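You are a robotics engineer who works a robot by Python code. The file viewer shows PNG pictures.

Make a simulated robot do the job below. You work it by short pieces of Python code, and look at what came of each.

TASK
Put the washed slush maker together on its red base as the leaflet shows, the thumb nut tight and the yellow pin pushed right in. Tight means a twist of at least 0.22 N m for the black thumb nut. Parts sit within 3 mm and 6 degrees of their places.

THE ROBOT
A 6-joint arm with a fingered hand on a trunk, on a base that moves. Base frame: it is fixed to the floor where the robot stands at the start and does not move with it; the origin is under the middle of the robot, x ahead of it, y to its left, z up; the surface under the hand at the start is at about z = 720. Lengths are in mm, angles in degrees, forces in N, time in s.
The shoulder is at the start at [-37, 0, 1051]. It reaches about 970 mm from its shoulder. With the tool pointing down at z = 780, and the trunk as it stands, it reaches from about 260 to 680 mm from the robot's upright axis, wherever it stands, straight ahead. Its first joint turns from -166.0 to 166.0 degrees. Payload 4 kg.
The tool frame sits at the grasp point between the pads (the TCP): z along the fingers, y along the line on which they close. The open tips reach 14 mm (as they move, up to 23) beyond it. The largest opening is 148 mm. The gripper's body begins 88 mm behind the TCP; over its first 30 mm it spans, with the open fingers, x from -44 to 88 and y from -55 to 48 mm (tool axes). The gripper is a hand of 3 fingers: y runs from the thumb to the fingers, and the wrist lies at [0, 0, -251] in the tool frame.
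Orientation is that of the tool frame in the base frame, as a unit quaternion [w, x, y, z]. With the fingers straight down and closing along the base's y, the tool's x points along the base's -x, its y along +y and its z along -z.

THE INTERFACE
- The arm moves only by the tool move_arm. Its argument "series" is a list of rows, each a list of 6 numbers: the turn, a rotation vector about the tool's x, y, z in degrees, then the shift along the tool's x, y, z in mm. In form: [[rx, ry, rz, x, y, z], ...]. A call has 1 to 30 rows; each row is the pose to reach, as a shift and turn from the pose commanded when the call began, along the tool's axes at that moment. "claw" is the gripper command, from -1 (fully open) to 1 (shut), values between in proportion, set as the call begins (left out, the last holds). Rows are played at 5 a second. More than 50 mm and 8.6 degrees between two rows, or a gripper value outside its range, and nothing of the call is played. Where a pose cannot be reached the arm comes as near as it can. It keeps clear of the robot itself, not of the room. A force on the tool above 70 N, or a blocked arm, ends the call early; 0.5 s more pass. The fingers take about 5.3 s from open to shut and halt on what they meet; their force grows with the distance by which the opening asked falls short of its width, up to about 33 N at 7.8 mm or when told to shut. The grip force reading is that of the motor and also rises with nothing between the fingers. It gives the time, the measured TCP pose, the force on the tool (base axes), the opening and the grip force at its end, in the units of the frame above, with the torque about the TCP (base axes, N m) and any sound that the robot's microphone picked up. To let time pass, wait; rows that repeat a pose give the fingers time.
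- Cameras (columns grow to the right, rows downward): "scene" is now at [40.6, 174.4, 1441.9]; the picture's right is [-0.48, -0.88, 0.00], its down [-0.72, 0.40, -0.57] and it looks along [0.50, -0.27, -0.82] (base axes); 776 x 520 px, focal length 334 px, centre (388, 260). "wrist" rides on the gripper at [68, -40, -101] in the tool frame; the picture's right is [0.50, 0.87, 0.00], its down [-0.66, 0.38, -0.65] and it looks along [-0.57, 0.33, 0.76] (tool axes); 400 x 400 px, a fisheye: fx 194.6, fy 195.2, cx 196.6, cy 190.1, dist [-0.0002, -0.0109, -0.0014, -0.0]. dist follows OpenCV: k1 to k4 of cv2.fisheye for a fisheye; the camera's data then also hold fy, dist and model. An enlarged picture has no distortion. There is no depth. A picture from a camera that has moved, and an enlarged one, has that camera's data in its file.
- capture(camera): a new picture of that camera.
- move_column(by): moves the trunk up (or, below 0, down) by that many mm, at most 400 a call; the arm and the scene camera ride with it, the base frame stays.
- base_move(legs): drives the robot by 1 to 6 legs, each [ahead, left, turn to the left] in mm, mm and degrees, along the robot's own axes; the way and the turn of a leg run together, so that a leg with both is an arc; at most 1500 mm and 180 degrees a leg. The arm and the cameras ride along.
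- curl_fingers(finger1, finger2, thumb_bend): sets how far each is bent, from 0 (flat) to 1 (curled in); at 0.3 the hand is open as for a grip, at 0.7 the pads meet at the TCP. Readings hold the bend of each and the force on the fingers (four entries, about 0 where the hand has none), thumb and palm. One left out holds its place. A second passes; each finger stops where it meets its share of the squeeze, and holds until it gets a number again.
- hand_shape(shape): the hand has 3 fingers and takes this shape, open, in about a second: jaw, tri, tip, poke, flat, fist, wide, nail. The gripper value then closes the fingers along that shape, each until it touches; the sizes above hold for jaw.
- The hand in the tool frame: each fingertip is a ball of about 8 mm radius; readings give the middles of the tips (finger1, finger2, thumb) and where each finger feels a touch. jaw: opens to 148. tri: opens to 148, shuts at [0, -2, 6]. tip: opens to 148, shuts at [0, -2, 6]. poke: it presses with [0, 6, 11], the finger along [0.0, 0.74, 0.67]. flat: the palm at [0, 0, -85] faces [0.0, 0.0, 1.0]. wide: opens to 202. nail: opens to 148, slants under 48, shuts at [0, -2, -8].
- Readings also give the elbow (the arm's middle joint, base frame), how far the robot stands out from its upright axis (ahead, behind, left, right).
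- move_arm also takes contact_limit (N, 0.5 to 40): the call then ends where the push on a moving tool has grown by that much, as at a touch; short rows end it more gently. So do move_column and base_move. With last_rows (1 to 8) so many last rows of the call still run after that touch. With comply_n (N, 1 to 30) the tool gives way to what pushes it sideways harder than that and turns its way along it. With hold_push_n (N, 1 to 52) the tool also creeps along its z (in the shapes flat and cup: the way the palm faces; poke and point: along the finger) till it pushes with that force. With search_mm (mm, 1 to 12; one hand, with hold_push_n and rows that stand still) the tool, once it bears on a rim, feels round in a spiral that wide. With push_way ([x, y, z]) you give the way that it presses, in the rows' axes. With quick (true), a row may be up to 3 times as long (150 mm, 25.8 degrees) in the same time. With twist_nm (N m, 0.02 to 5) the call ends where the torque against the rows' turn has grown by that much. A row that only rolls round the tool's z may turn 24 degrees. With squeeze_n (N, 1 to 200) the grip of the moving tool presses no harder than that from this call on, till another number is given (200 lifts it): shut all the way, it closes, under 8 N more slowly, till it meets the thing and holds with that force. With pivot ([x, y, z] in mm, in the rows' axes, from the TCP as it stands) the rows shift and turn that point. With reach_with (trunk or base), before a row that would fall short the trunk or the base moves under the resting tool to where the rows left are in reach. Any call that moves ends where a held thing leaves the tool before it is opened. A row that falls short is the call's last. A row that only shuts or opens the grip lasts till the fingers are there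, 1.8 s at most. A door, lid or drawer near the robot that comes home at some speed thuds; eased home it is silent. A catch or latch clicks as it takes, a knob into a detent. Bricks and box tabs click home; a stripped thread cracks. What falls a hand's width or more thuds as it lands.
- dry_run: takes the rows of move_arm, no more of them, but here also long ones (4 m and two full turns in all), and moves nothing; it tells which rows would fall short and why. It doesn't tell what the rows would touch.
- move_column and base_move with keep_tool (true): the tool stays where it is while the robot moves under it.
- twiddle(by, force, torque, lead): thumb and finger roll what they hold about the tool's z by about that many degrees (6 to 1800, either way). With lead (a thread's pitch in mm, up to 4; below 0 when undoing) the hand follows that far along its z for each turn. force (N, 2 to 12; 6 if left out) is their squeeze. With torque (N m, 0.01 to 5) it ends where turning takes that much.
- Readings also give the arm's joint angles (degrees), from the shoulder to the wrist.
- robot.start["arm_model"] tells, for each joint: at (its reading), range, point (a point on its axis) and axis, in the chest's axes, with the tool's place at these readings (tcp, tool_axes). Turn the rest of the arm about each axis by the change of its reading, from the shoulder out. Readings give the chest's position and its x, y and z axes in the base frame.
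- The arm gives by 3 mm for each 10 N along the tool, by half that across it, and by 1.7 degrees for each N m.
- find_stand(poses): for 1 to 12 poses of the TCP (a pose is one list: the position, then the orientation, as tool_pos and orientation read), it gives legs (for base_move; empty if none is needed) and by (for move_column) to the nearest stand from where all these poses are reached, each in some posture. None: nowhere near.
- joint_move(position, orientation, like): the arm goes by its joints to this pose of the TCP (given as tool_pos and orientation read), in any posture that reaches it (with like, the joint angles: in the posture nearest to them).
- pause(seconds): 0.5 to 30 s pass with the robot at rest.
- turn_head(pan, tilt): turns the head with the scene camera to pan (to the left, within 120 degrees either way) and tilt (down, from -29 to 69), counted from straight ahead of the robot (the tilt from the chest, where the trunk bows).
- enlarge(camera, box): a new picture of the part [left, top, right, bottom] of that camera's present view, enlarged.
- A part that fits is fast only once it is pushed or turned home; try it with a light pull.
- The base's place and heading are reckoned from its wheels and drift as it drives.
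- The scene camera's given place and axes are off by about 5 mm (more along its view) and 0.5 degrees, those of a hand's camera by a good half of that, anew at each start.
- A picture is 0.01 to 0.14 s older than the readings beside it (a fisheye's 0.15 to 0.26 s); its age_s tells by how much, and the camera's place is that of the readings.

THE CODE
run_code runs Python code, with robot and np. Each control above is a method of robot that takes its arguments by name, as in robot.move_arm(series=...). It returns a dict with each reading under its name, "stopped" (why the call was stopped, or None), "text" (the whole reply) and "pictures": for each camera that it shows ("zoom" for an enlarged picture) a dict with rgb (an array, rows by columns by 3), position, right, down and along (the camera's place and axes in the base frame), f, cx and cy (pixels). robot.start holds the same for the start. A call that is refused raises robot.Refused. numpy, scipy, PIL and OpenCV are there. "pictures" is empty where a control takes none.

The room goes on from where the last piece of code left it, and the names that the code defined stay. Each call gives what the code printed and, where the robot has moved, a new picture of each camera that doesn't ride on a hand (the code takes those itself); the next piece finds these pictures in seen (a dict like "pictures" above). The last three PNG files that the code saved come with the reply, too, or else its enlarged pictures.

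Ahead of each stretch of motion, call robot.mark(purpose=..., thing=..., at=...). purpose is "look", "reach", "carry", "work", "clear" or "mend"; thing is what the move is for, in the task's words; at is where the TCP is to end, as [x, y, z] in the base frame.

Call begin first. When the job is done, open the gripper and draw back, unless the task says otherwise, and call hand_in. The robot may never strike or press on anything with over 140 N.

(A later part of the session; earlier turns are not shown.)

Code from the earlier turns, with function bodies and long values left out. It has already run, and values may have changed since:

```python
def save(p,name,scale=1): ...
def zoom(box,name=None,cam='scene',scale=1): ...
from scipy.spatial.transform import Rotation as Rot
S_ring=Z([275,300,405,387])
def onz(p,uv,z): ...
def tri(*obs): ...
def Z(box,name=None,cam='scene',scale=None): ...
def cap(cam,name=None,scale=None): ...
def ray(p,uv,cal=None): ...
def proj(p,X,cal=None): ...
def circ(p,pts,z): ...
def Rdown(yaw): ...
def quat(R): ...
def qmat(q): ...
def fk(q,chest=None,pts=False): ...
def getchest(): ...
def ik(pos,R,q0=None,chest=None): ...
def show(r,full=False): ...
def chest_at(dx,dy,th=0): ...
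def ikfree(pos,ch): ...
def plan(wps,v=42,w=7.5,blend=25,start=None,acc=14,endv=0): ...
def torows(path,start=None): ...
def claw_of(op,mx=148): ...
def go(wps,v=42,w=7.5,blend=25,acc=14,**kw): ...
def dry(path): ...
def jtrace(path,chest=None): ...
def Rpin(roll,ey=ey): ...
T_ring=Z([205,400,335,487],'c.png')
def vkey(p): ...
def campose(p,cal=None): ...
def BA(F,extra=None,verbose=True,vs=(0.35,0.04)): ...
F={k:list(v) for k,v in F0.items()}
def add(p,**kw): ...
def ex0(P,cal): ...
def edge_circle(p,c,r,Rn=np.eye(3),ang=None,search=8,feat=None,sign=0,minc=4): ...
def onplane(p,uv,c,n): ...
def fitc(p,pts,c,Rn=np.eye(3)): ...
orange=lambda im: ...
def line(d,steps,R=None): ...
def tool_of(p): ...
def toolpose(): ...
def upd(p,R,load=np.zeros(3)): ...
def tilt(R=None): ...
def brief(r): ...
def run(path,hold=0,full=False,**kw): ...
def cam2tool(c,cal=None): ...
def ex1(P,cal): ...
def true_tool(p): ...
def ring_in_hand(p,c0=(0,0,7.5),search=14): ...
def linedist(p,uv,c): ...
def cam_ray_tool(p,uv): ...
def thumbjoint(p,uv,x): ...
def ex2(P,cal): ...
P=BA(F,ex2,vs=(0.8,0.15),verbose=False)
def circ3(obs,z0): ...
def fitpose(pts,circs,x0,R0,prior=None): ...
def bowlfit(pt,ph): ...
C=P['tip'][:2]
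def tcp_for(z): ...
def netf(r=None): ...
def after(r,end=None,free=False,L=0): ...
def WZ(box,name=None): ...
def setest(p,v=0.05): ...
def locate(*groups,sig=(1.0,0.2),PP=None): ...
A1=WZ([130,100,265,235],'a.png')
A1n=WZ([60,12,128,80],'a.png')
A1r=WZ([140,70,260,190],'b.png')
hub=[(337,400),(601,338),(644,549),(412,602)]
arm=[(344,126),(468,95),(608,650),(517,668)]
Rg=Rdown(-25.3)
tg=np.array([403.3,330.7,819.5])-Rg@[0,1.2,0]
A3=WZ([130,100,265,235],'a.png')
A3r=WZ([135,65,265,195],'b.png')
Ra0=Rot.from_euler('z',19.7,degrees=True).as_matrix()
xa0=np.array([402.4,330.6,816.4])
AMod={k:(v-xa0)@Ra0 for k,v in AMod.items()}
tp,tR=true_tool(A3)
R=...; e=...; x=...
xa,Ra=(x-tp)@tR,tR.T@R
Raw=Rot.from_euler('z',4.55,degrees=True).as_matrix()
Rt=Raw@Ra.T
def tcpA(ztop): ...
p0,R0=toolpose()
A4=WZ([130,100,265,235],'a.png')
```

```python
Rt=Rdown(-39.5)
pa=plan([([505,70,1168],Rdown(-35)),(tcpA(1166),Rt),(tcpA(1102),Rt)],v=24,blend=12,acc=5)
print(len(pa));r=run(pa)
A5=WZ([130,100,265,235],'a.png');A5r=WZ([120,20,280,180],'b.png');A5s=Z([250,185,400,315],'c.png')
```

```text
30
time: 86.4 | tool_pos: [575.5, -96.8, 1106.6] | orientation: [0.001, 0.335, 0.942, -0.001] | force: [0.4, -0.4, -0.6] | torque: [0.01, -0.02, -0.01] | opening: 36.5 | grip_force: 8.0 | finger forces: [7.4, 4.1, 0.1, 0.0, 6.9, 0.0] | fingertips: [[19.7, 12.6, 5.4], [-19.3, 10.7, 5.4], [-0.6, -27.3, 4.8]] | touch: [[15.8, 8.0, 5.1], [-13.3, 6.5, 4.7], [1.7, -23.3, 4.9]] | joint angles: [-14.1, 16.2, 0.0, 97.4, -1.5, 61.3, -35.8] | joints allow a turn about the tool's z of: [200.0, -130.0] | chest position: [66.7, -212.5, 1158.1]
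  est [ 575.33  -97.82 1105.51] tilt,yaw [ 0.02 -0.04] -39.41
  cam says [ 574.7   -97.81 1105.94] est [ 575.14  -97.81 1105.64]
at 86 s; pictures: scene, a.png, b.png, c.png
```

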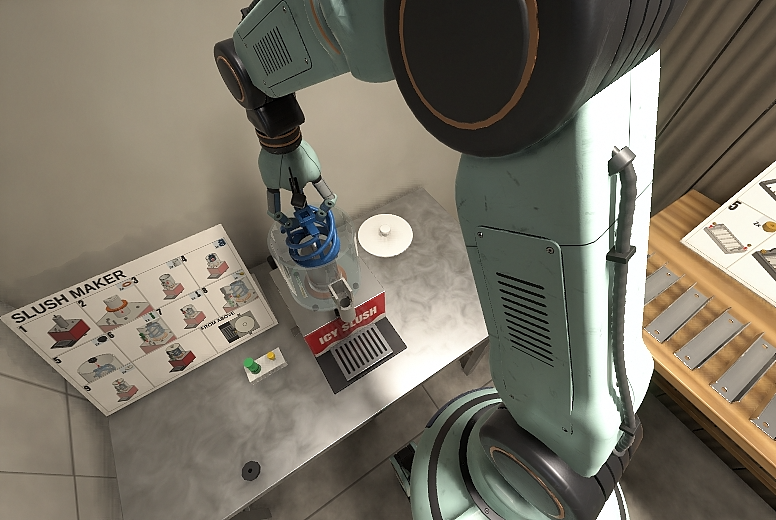

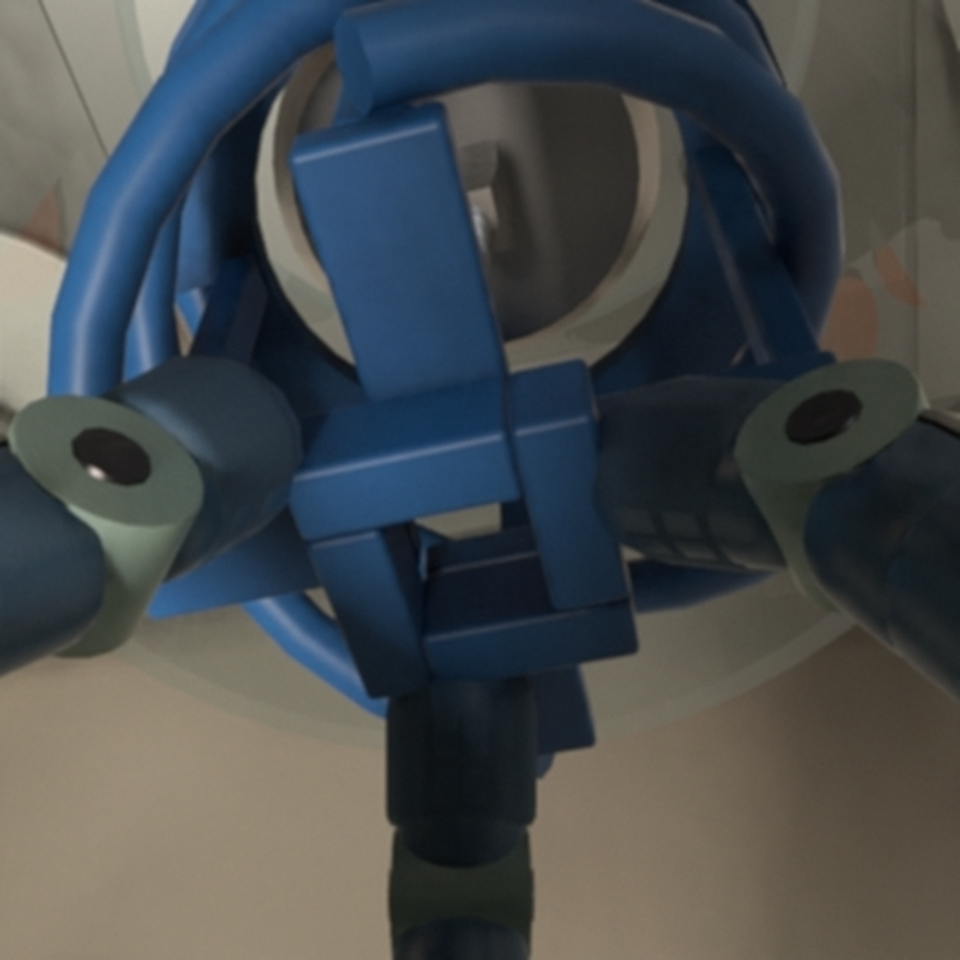

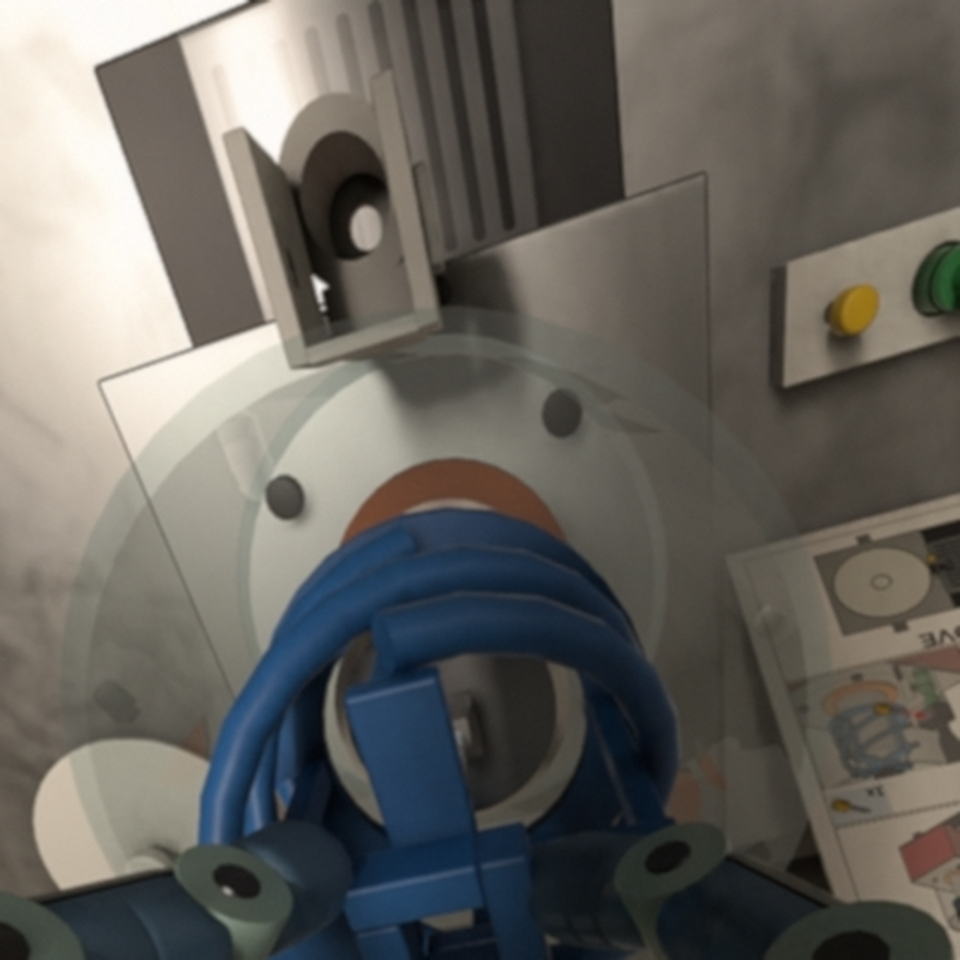

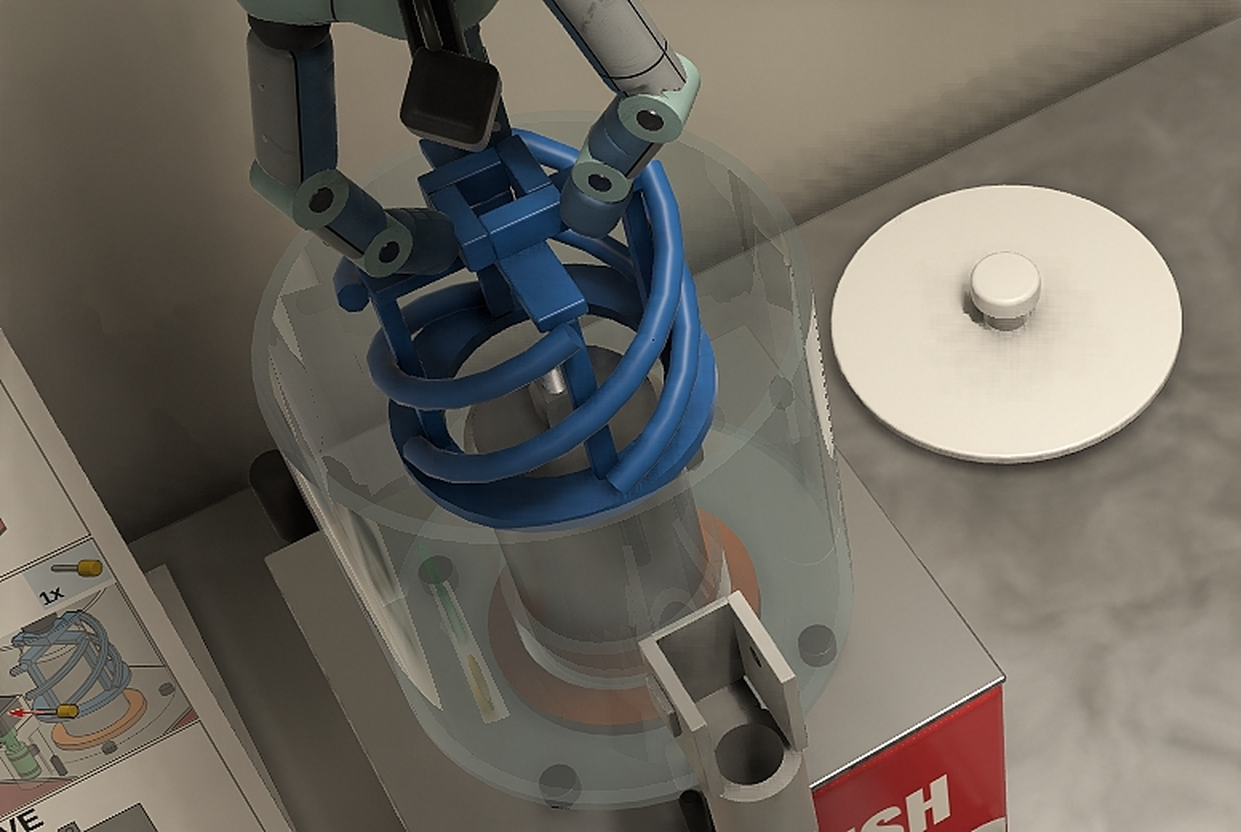

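```python
g=[(A5r,dict(cFL=(706,173),cFR=(98,382),padFR=(284,497),padFL=(563,413),blk2=(783,389),blk3=(786,265))),(A5,dict(sqFL=(496,140)))]
locate(*g)
locate((A5s,dict(padFL=(558,780),padFR=(816,639),cFR=(1005,677),cBL=(265,558),padBL=(436,565),postL=(689,797))))
tp,tR=true_tool(A5);print(tp,tilt(tR))
pts=[(A5,(591,415),AMod['c3']),(A5,(638,651),AMod['c2']),(A5,(370,698),AMod['c1']),(A5,(291,160),AMod['m1']),(A5,(443,123),AMod['m2']),(A5,(595,743),AMod['m3']),(A5,(153,618),AMod['m5']),
 (A5s,(464,246),AMod['c3']),(A5s,(418,178),AMod['c2']),(A5s,(585,299),AMod['m1']),(A5s,(539,323),AMod['m2'])]
x,R,e=fitpose(pts,[(A5,[(256,190),(688,190),(290,313),(655,310),(590,372),(352,368),(272,105)],[0,0,-96],35.2)],tp+tR@xa,tR@Ra)
print(x,e,'tilt',np.degrees(R[:2,2]),'yaw',np.degrees(np.arctan2(R[1,0],R[0,0])),'top off',x[:2]-C,'bottom off',(x+R@[0,0,-96])[:2]-C)
xa,Ra=(x-tp)@tR,tR.T@R
zb=x[2]-96
print('scene ring out',circ(A5s,[(530,530),(450,508),(610,520),(680,472),(718,395),(389,410)],zb))
print('cyl top in wrist',circ(A5,[(640,170),(625,95),(620,260),(570,317),(515,338),(310,100)],995.0),C)
```

```text
view corr [ 0.26  0.4   0.69 -0.02  0.12 -0.15] sd [0.52 0.48 0.73 0.11 0.1  0.09] px [3.  0.8 2.3 1.3 2.  2.  1.7]
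view corr [-0.01 -0.07  0.06 -0.02 -0.04 -0.12] sd [0.91 0.93 0.91 0.07 0.07 0.12] px [0.2 0.7 0.4 1.1 4.5 1.3]
[ 575.57  -97.41 1105.7 ] (array([-0.01,  0.12]), -39.16)
[ 573.48  -97.54 1102.81] 0.26 tilt [ 0.08 -0.01] yaw 4.29591310756158 top off [0.53 0.9 ] bottom off [0.39 0.92]
scene ring out (array([572.73, -97.61,  52.35]), np.float64(1.1062355128471353))
cyl top in wrist (array([572.79, -98.01,  29.64]), np.float64(0.4865211591758971)) [572.95 -98.44]
at 86 s; pictures: none, as the robot has not moved
```

```python
setest(A5);p0,R0=toolpose()
p1=p0+[-.5,-.7,-3]
dz=np.cumsum([0,4,4,3,3]+[4]*14+[3,3,3,2,2,2,2,2,2])
print(p1[2]-dz[-1]-xa[2])
r=run([(p1-[0,0,k],R0) for k in dz],contact_limit=3.5)
print('hub top',toolpose()[0]+toolpose()[1]@xa)
A6=WZ([130,100,265,235],'a.png');A6s=Z([255,215,385,302],'c.png')
```

```text
1008.8089480475284
time: 92.6 | tool_pos: [574.7, -98.3, 1016.0] | orientation: [0.001, 0.335, 0.942, 0.0] | force: [0.4, 0.3, 0.1] | torque: [-0.02, -0.03, 0.01] | opening: 37.6 | grip_force: 7.7 | finger forces: [7.6, 5.4, 0.0, 0.0, 7.0, 0.1] | fingertips: [[20.8, 10.8, 4.3], [-18.4, 10.6, 5.0], [-0.6, -27.3, 4.8]] | touch: [[17.3, 8.0, 4.9], [-13.7, 8.5, 8.4], [1.8, -22.7, 4.8]] | joint angles: [-13.7, 22.8, 0.0, 103.8, -1.8, 48.2, -35.8] | joints allow a turn about the tool's z of: [200.0, -130.0] | chest position: [66.6, -212.5, 1158.1] | stopped in row 28: the force on the tool changed by as much as was asked; the commanded pose now lies on the row's line, as far along as the tool got
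  est [ 574.71  -98.29 1016.89] tilt,yaw [ 0.11 -0.04] -39.15
hub top [ 572.62  -98.43 1013.99]
  cam says [ 574.34  -97.77 1015.17] est [ 574.53  -98.03 1016.04]
at 93 s; pictures: scene, a.png, c.png
```

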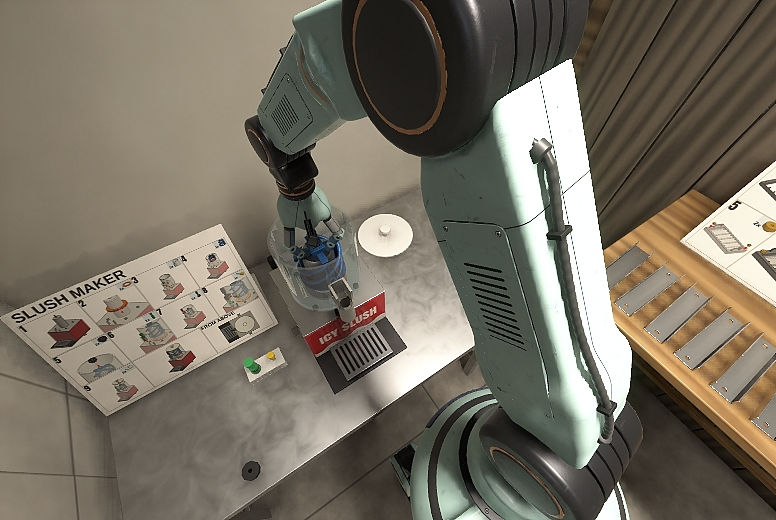

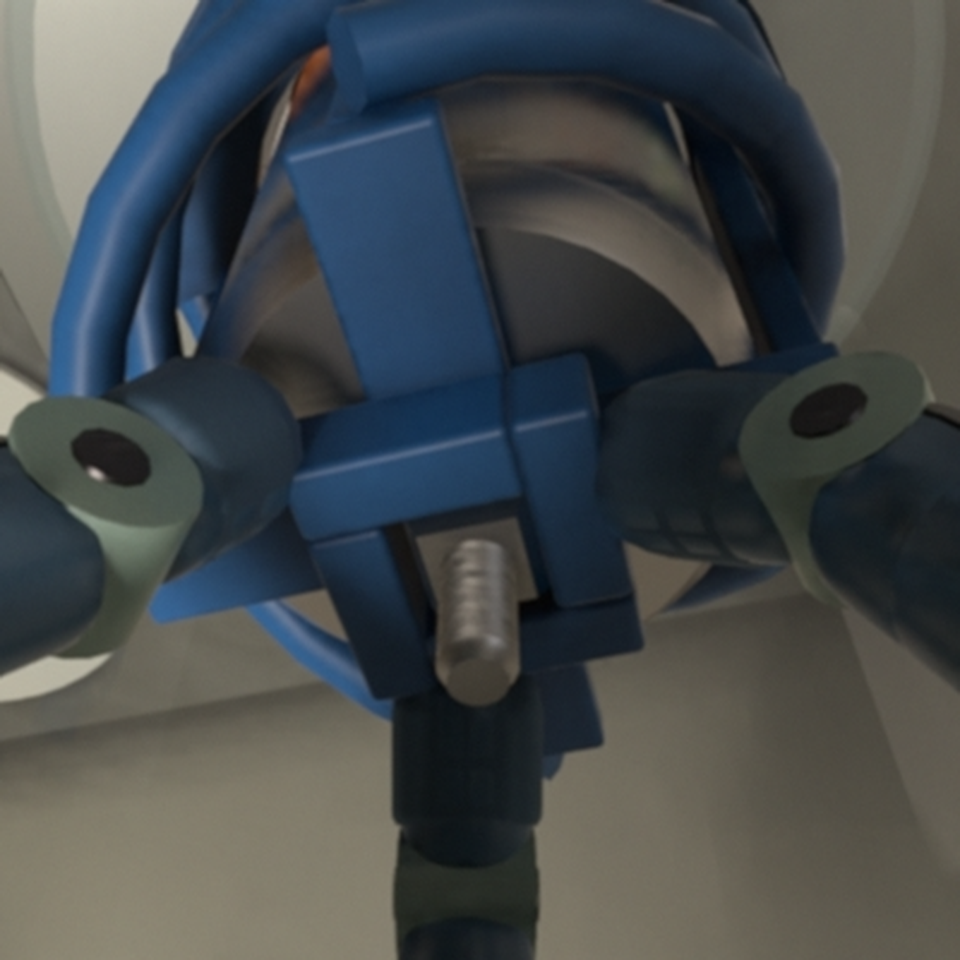

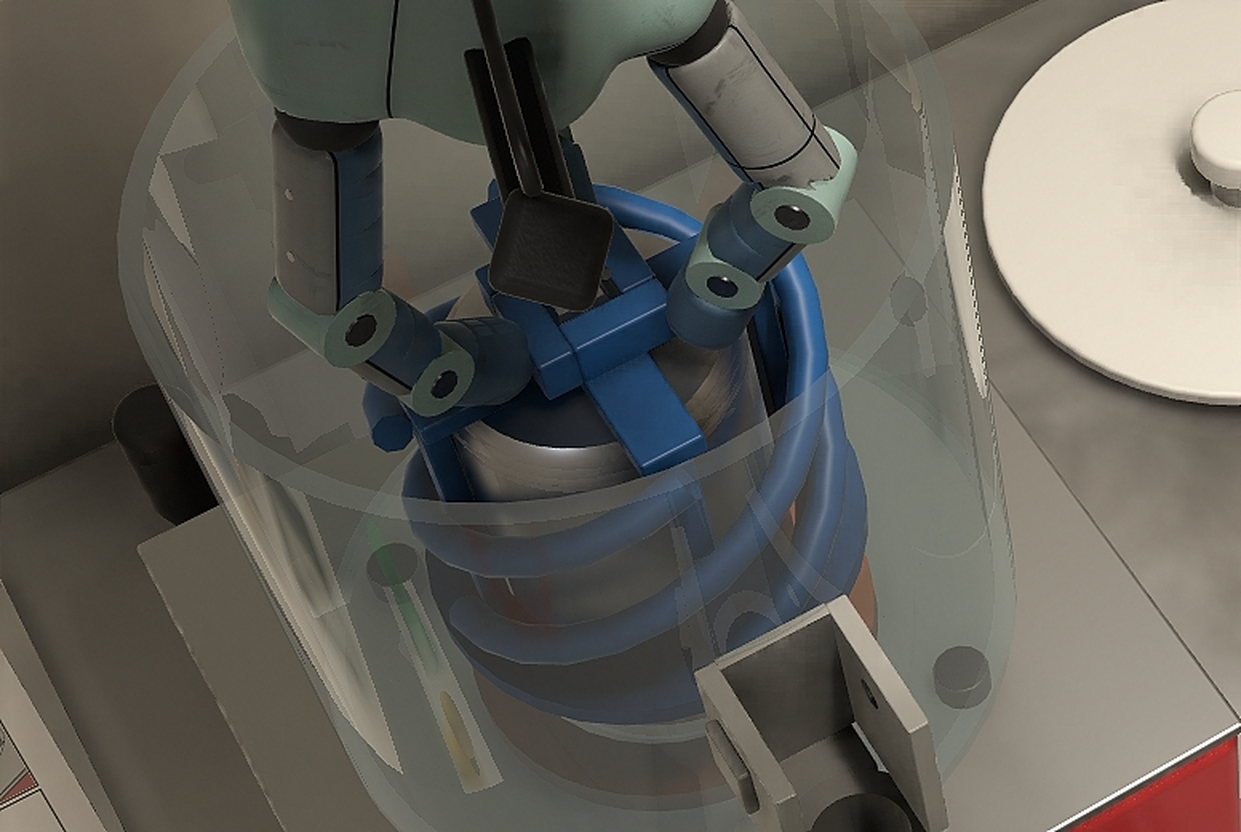

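```python
robot.mark(purpose='work',thing='blue auger',at=[574.5,-98,1015])
r=run([toolpose()]*4,hold_push_n=7)
robot.mark(purpose='clear',thing='blue auger',at=[574.5,-98,1090])
r=run(line([0,0,4],[2,2,.01]),claw=claw_of(52,202))
A7=WZ([130,100,265,235],'a.png');A7r=WZ([120,20,280,180]);A7s=Z([255,215,385,302],'c.png')
add(A1n,nut=(735,583));print(tri(*F['nut']))
nv=[(440,577),(505,590),(356,656),(350,717),(377,761),(387,603)]
Q=np.array([onz(T_ring,uv,740.2) for uv in nv])-P['nut'];print(np.hypot(Q[:,0],Q[:,1]),np.degrees(np.arctan2(Q[:,1],Q[:,0]))%36)
nv=[(681,473),(654,510),(659,570),(692,631),(741,671)]
Q=np.array([onz(A1n,uv,740.2) for uv in nv])-onz(A1n,(735,583),740.2);print(np.hypot(Q[:,0],Q[:,1]),np.degrees(np.arctan2(Q[:,1],Q[:,0]))%36)
```

```text
time: 93.6 | tool_pos: [574.7, -98.4, 1015.7] | orientation: [0.001, 0.336, 0.942, 0.001] | force: [0.6, 0.3, 7.8] | mean force: [0.88, 1.12, 4.59] | torque: [0.06, -0.06, 0.0] | opening: 38.0 | grip_force: 8.4 | finger forces: [10.3, 8.5, 0.0, 0.0, 7.3, 0.1] | fingertips: [[20.8, 10.8, 4.3], [-18.4, 10.6, 5.0], [-0.6, -27.3, 4.8]] | touch: [[16.9, 8.3, 6.9], [-15.3, 9.2, 9.1], [2.2, -22.9, 4.7]] | joint angles: [-13.6, 22.8, 0.0, 103.9, -1.7, 47.9, -35.9] | joints allow a turn about the tool's z of: [200.0, -130.0] | chest position: [66.2, -212.6, 1158.2]
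  est [ 574.54  -98.22 1014.32] tilt,yaw [0.16 0.05] -39.24
time: 94.6 | tool_pos: [573.8, -98.8, 1016.3] | orientation: [0.0, 0.334, 0.942, 0.0] | force: [0.2, 0.1, 0.1] | torque: [0.0, 0.01, 0.0] | opening: 53.4 | grip_force: 0.0 | finger forces: [0.0, 0.1, 0.1, 0.0, 0.0, 0.1] | fingertips: [[28.4, 16.4, 5.0], [-28.1, 17.1, 5.2], [-0.1, -34.3, 6.1]] | joint angles: [-13.6, 22.7, 0.0, 103.8, -1.8, 48.4, -35.8] | joints allow a turn about the tool's z of: [200.0, -130.0] | chest position: [66.7, -212.5, 1158.1]
  est [ 574.34  -98.38 1017.76] tilt,yaw [0.11 0.04] -39.19
  cam says [ 575.25  -98.71 1017.58] est [ 574.54  -98.45 1017.72]
(array([306.5 , 202.75, 738.34]), array([0.93, 0.39, 0.47, 0.47, 1.08]))
[17.77 19.61 17.46 17.75 17.98 18.11] [15.45  4.29 16.09 17.24 17.34 16.99]
[17.43 17.33 17.66 17.74 17.44] [15.89 16.85 16.12 15.64 17.85]
at 95 s; pictures: scene, a.png, c.png
```

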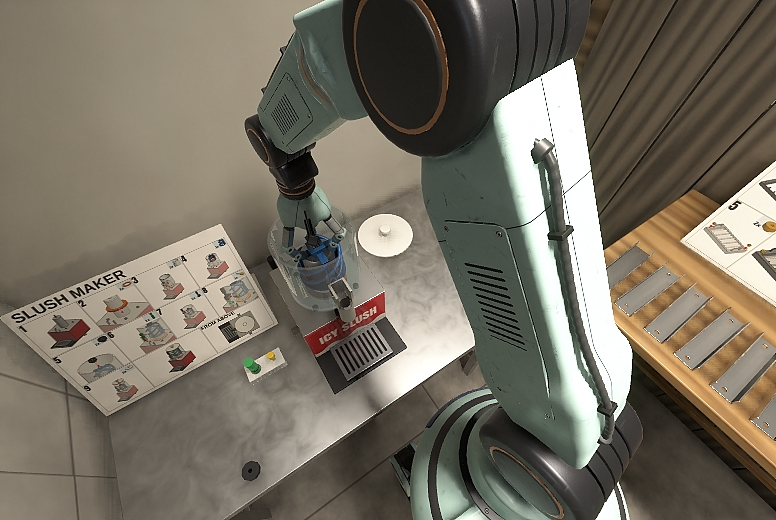

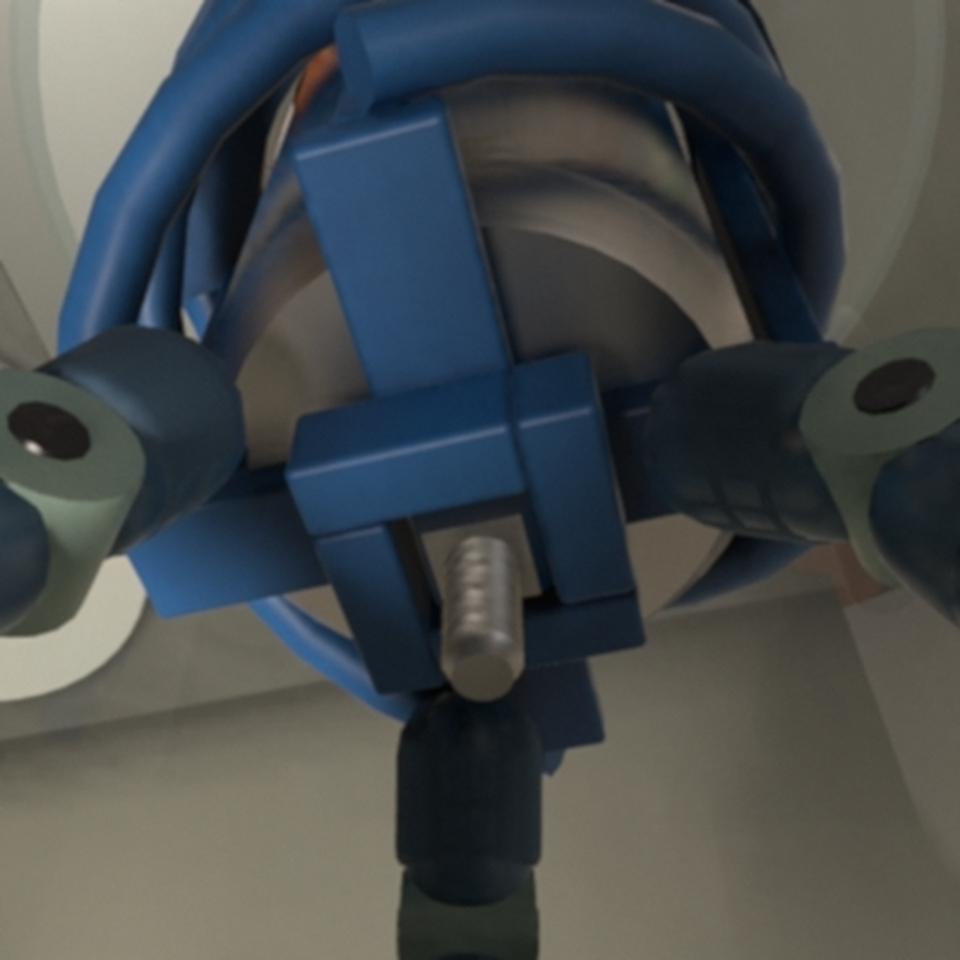

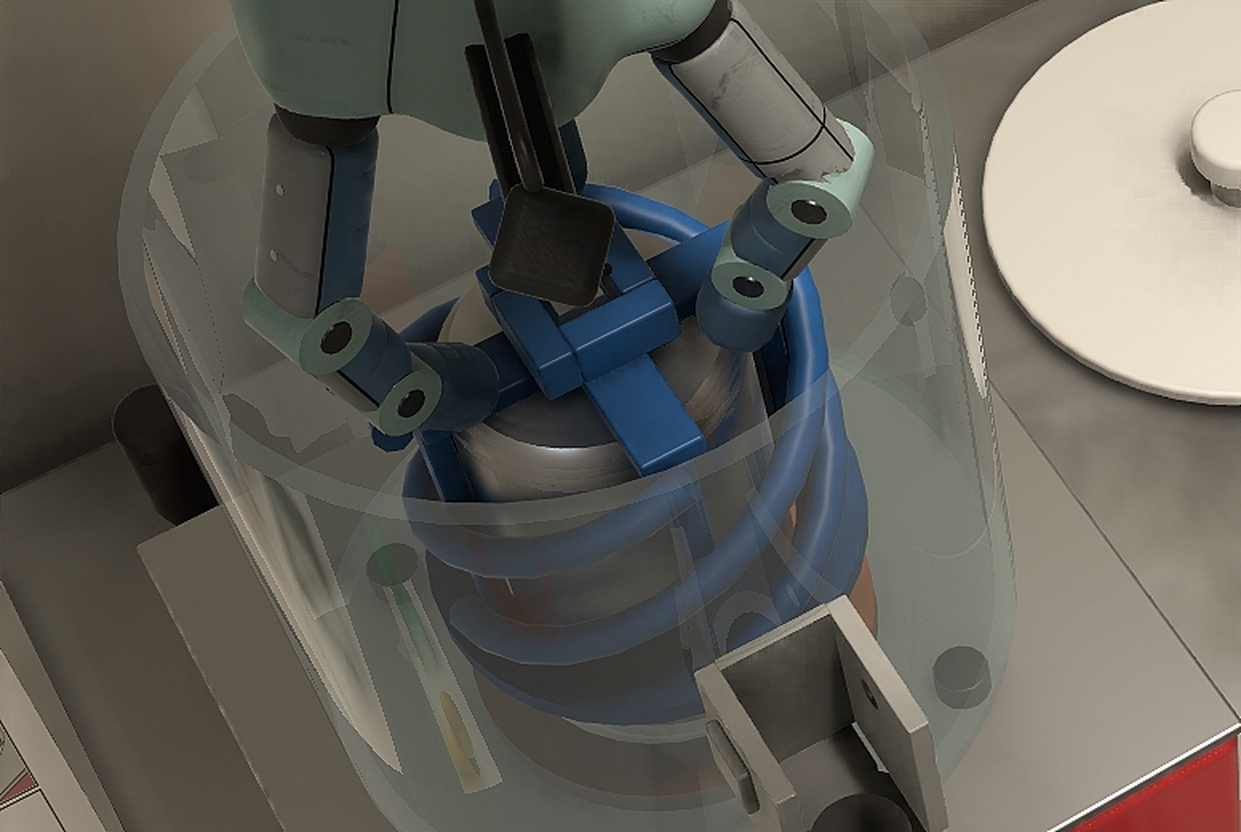

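```python
nc=np.array([306.5,202.7]);p0,R0=toolpose();Rn=Rdown(16.5);tg=np.r_[nc,0]-Rn@[0,-1.5,0]
pa=plan([([*p0[:2],1092],Rdown(-35)),([480,15,1085],Rdown(-18)),([*tg[:2],860],Rn),([*tg[:2],764],None)],v=44,blend=12)
dry(pa)
robot.mark(purpose='reach',thing='black thumb nut',at=[*tg[:2],740])
r=run(pa)
N1=WZ([150,105,245,200],'a.png');N1w=WZ([40,130,200,290],'b.png');N1s=Z([190,425,320,512],'c.png')
```

```text
18 rows: every row is in reach
fingertips at the last pose, as now bent (base frame): [[274.0, 212.0, 757.0], [330.0, 228.0, 757.0], [317.0, 171.0, 756.0]]
time: 98.5 | tool_pos: [307.0, 202.0, 760.1] | orientation: [0.0, -0.14, 0.99, -0.003] | force: [-0.1, -0.1, -0.1] | torque: [0.01, -0.01, 0.0] | opening: 53.4 | grip_force: 0.0 | finger forces: [0.1, 0.0, 0.0, 0.0, 0.1, 0.0] | fingertips: [[29.6, 16.8, 5.1], [-28.7, 16.8, 5.0], [-0.1, -34.3, 6.1]] | joint angles: [-61.6, 53.7, 0.0, 107.4, -17.1, 17.1, -27.9] | joints allow a turn about the tool's z of: [200.0, -140.0] | chest position: [66.6, -212.5, 1158.1]
  est [306.5  203.16 762.21] tilt,yaw [ 0.02 -0.1 ] 16.38
  cam says [307.01 201.02 760.51] est [306.66 202.49 761.68]
at 99 s; pictures: scene, a.png, b.png, c.png
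```

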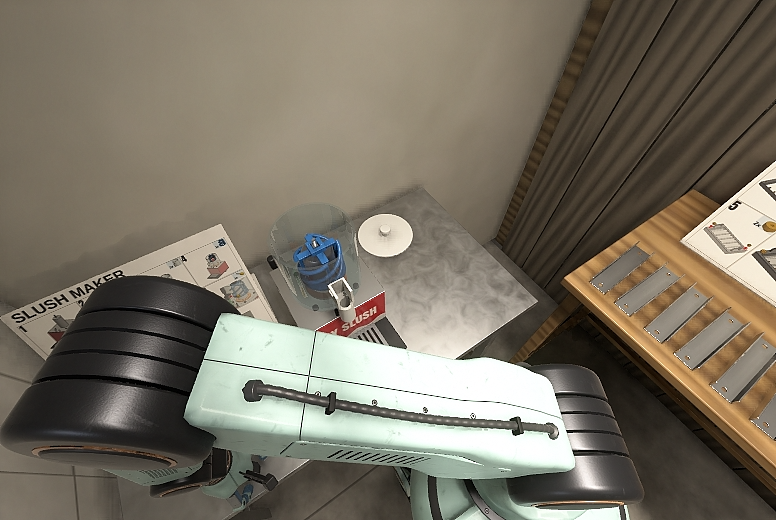

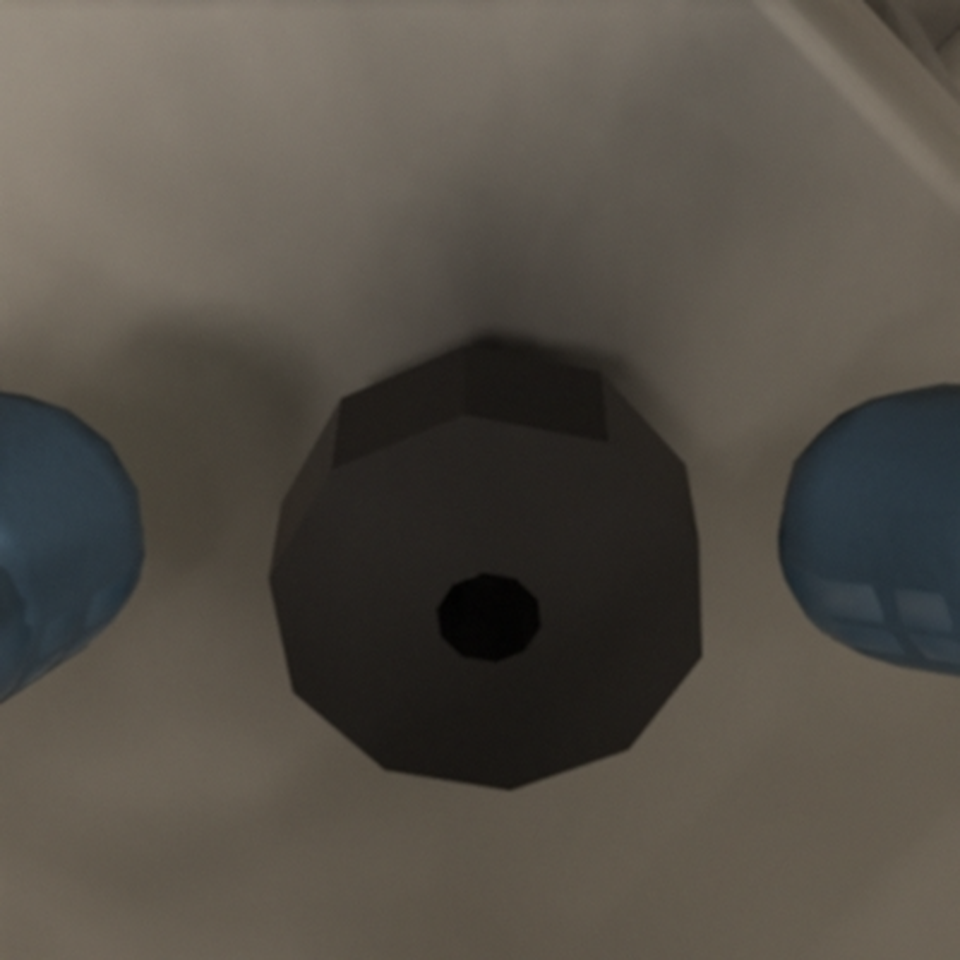

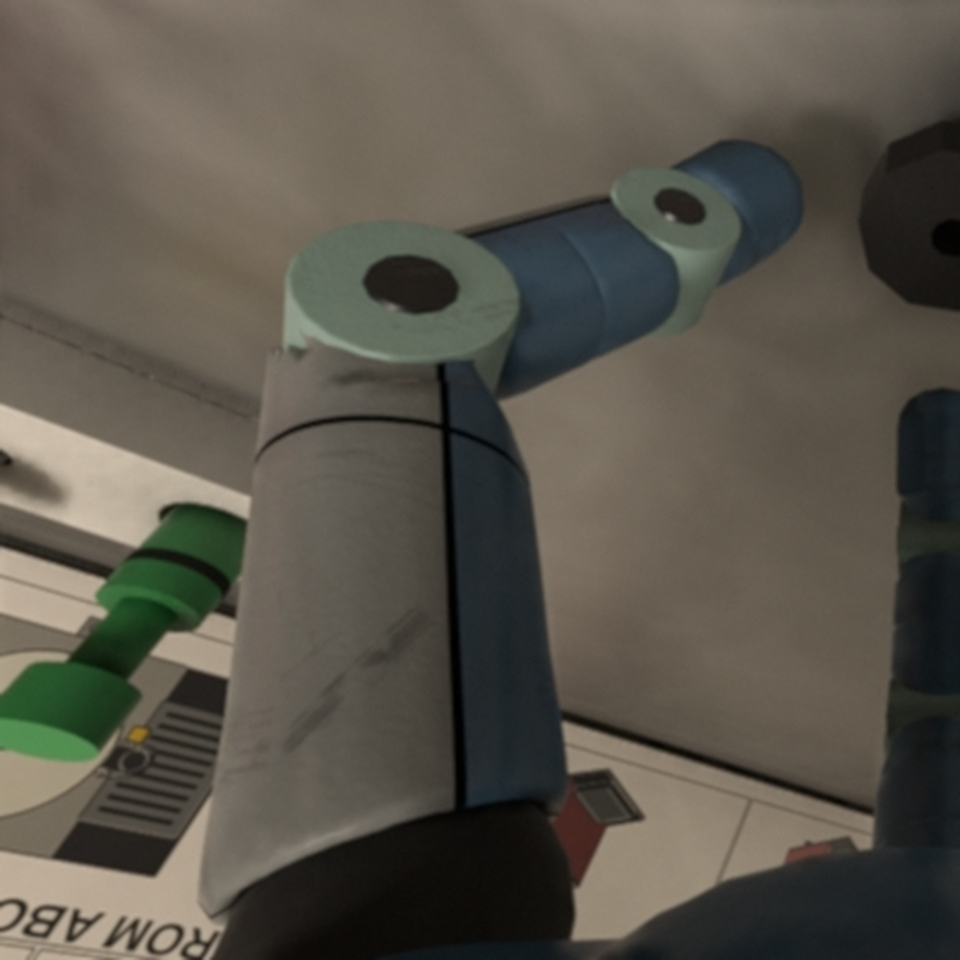

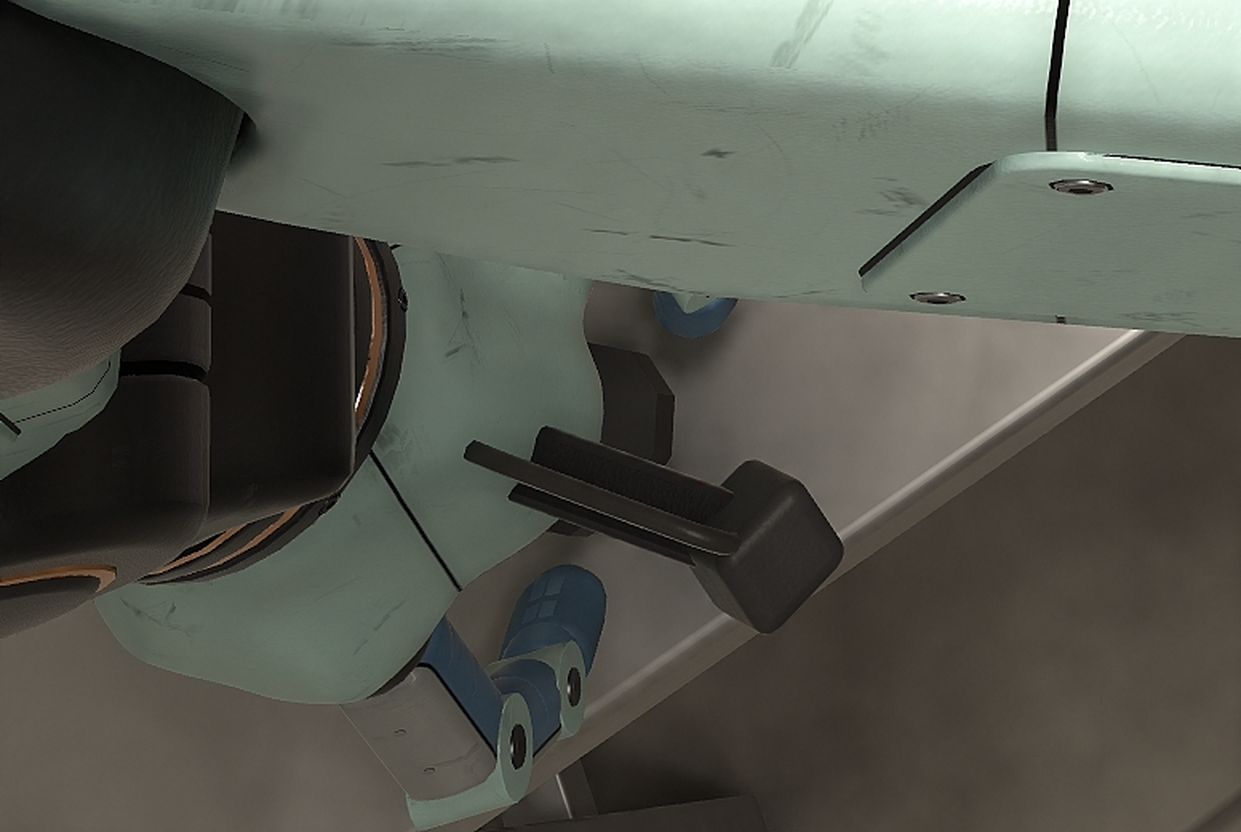

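```python
nv=[(332,468),(465,414),(609,441),(698,540),(703,656),(629,749),(510,790),(385,770),(294,693),(270,577)]
print('scene R',circ(T_ring,[(440,577),(356,656),(350,717),(377,761),(387,603),(515,629),(479,742),(513,690)],739),circ(S_ring,[(422,504),(375,525),(346,568),(347,617),(470,513),(428,658),(503,595)],739))
tp,tR=true_tool(N1);print(tp)
for zz in (736,738,740): print(zz,circ(N1,nv,zz))
def height_on_vertical(p,uv,xy):
    o,d=ray(p,uv);t=(np.array(xy)-o[:2])@d[:2]/(d[:2]@d[:2]);return (o+t*d)[2]
print('head bottom',height_on_vertical(N1,(341,398),onz(N1,(332,468),738)[:2]),height_on_vertical(N1,(601,373),onz(N1,(609,441),738)[:2]))
print('hole',circ(N1,[(436,615),(541,620),(487,573),(492,662)],738))
print('boss edge',onz(N1,(490,336),720.3))
NS=Z([255,215,385,302],'a.png')
```

```text
scene R (array([306.55, 202.1 ,  18.05]), np.float64(0.37648473646607883)) (array([306.75, 201.78,  17.91]), np.float64(0.4891311895459083))
[307.01 201.02 760.51]
736 (array([307.03, 202.83,  18.18]), np.float64(0.13923675741133934))
738 (array([306.15, 201.89,  17.89]), np.float64(0.13700885175596156))
740 (array([305.27, 200.94,  17.6 ]), np.float64(0.13478094609079605))
head bottom 726.3512508989343 726.5449790817124
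hole (array([306.27, 201.93,   4.24]), np.float64(0.0008048508012823419))
boss edge [295.12 190.46 720.3 ]
at 99 s; pictures: a.png
```

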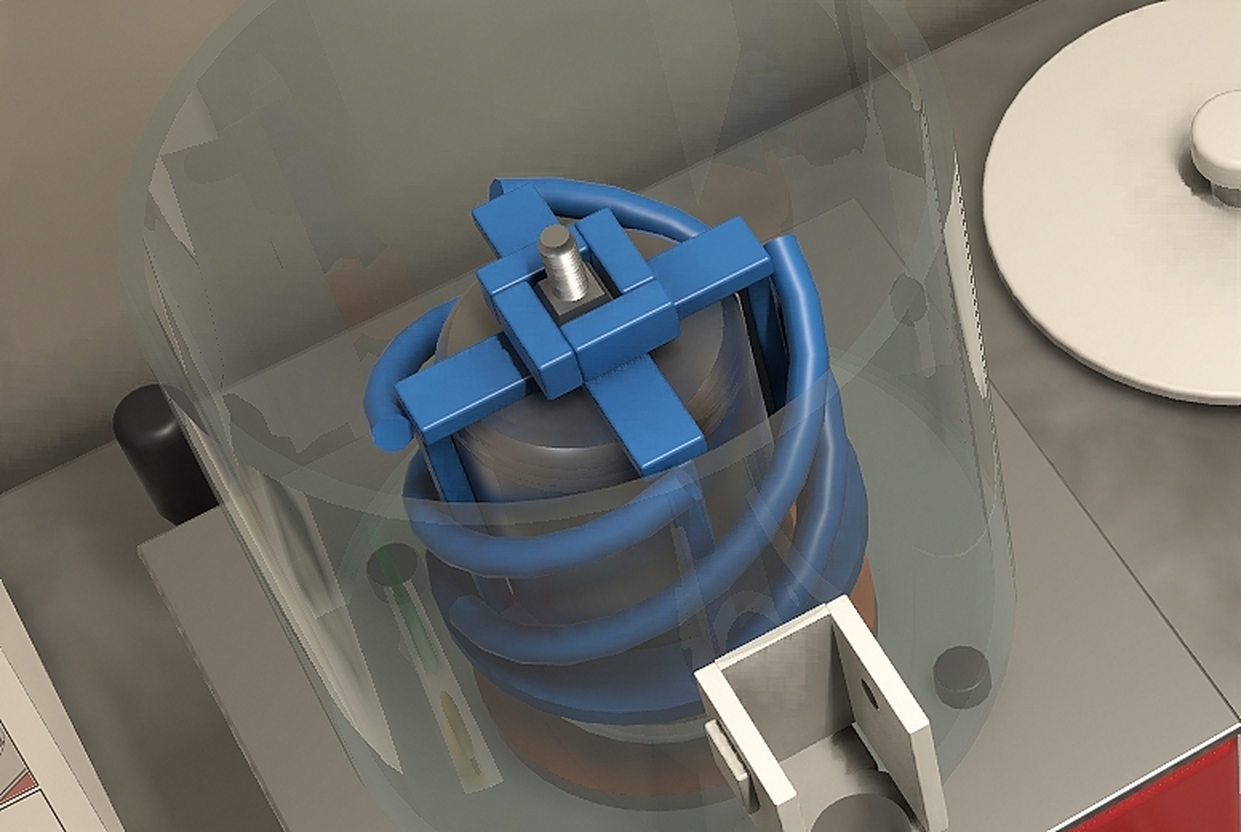

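```python
setest(N1);p0,R0=toolpose()
tg=np.array([306.4,202.1,737.6])-Rn@[0,-1.0,0]
r=run(line(tg-p0,[7,8,5,3],Rn),claw=claw_of(46,202))
r=run([toolpose()]*2,claw=1,squeeze_n=8)
N2=WZ([150,120,245,215],'a.png')
```

```text
time: 99.6 | tool_pos: [305.9, 204.2, 738.8] | orientation: [0.001, -0.143, 0.99, -0.002] | force: [0.0, -0.1, 0.4] | torque: [-0.01, 0.01, -0.02] | opening: 46.0 | grip_force: 0.1 | finger forces: [0.0, 0.0, 0.0, 0.0, 0.1, 0.0] | fingertips: [[26.5, 14.6, 6.0], [-25.2, 14.6, 5.8], [-0.3, -31.2, 5.1]] | joint angles: [-61.6, 56.9, 0.0, 105.7, -18.8, 15.7, -26.7] | joints allow a turn about the tool's z of: [200.0, -140.0] | chest position: [66.7, -212.5, 1158.1]
  est [306.09 203.18 737.73] tilt,yaw [ 0.01 -0.02] 16.49
time: 101.0 | tool_pos: [306.0, 204.1, 738.9] | orientation: [0.0, -0.144, 0.99, -0.002] | force: [0.5, -0.6, 0.5] | mean force: [0.07, -0.12, 0.22] | torque: [-0.02, -0.01, -0.02] | opening: 31.4 | grip_force: 8.2 | finger forces: [6.2, 6.2, 0.0, 0.1, 6.4, 0.0] | fingertips: [[20.4, 11.8, 5.5], [-19.8, 10.3, 5.0], [0.2, -21.8, 4.6]] | touch: [[14.5, 9.8, 4.6], [-15.1, 9.2, 4.9], [0.9, -15.9, 4.9]] | joint angles: [-61.6, 56.9, 0.0, 105.8, -18.8, 15.6, -26.7] | joints allow a turn about the tool's z of: [200.0, -140.0] | chest position: [66.7, -212.5, 1158.1]
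  est [306.08 203.29 737.87] tilt,yaw [ 0.01 -0.04] 16.5
  cam says [306.45 202.84 739.56] est [306.12 203.24 738.05]
at 101 s; pictures: scene, a.png
```

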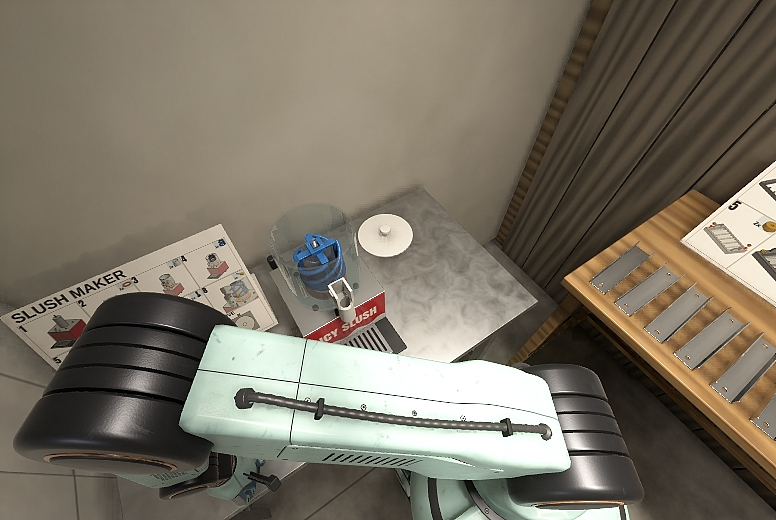

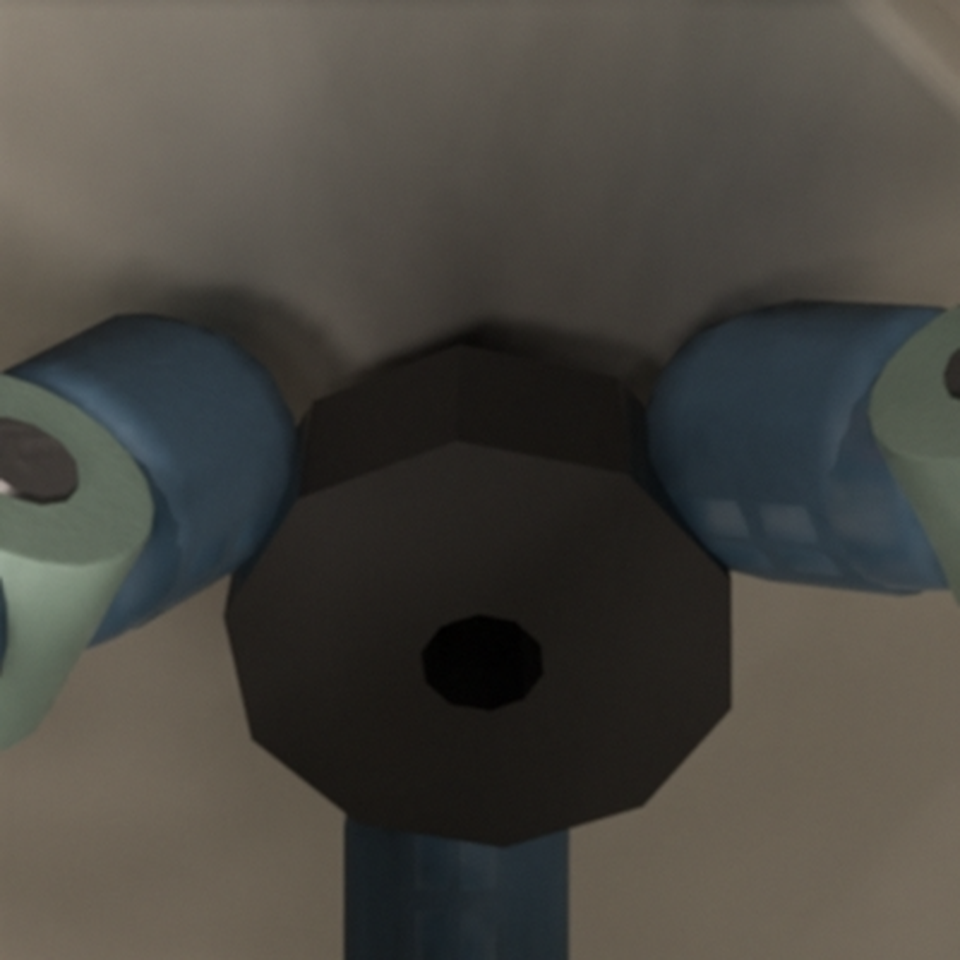

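```python
robot.mark(purpose='carry',thing='black thumb nut',at=[*C,1045])
pa=plan([([312,197,810],Rdown(20)),([490,20,1098],Rdown(65)),([*C,1098],Rdown(82)),([*C,1055],None)],v=36,blend=12,acc=9)
dry(pa);r=run(pa)
N3=WZ([150,120,245,215],'a.png');N3f=cap('wrist','b.png');N3s=Z([255,205,385,292],'c.png')
```

```text
22 rows: every row is in reach
fingertips at the last pose, as now bent (base frame): [[560.0, -112.0, 1051.0], [567.0, -73.0, 1051.0], [597.0, -97.0, 1051.0]]
time: 105.8 | tool_pos: [574.9, -93.4, 1056.8] | orientation: [-0.001, -0.658, 0.753, 0.0] | force: [-0.1, -0.2, 0.2] | torque: [0.0, -0.04, -0.02] | opening: 31.5 | grip_force: 7.8 | finger forces: [6.6, 6.3, 0.0, 0.0, 6.2, 0.1] | fingertips: [[20.4, 11.8, 5.5], [-19.7, 12.0, 4.7], [0.2, -21.8, 4.6]] | touch: [[15.4, 10.6, 4.7], [-14.3, 9.3, 5.3], [0.1, -16.6, 5.0]] | joint angles: [-14.3, 19.6, 0.0, 101.2, -1.7, 54.1, -156.9] | joints allow a turn about the tool's z of: [330.0, -10.0] | chest position: [66.8, -212.5, 1158.1]
  est [ 573.78  -96.3  1055.76] tilt,yaw [-0.02 -0.02] 82.07
  cam says [ 572.76  -94.39 1056.43] est [ 573.47  -95.73 1055.96]
at 106 s; pictures: scene, a.png, b.png, c.png
```

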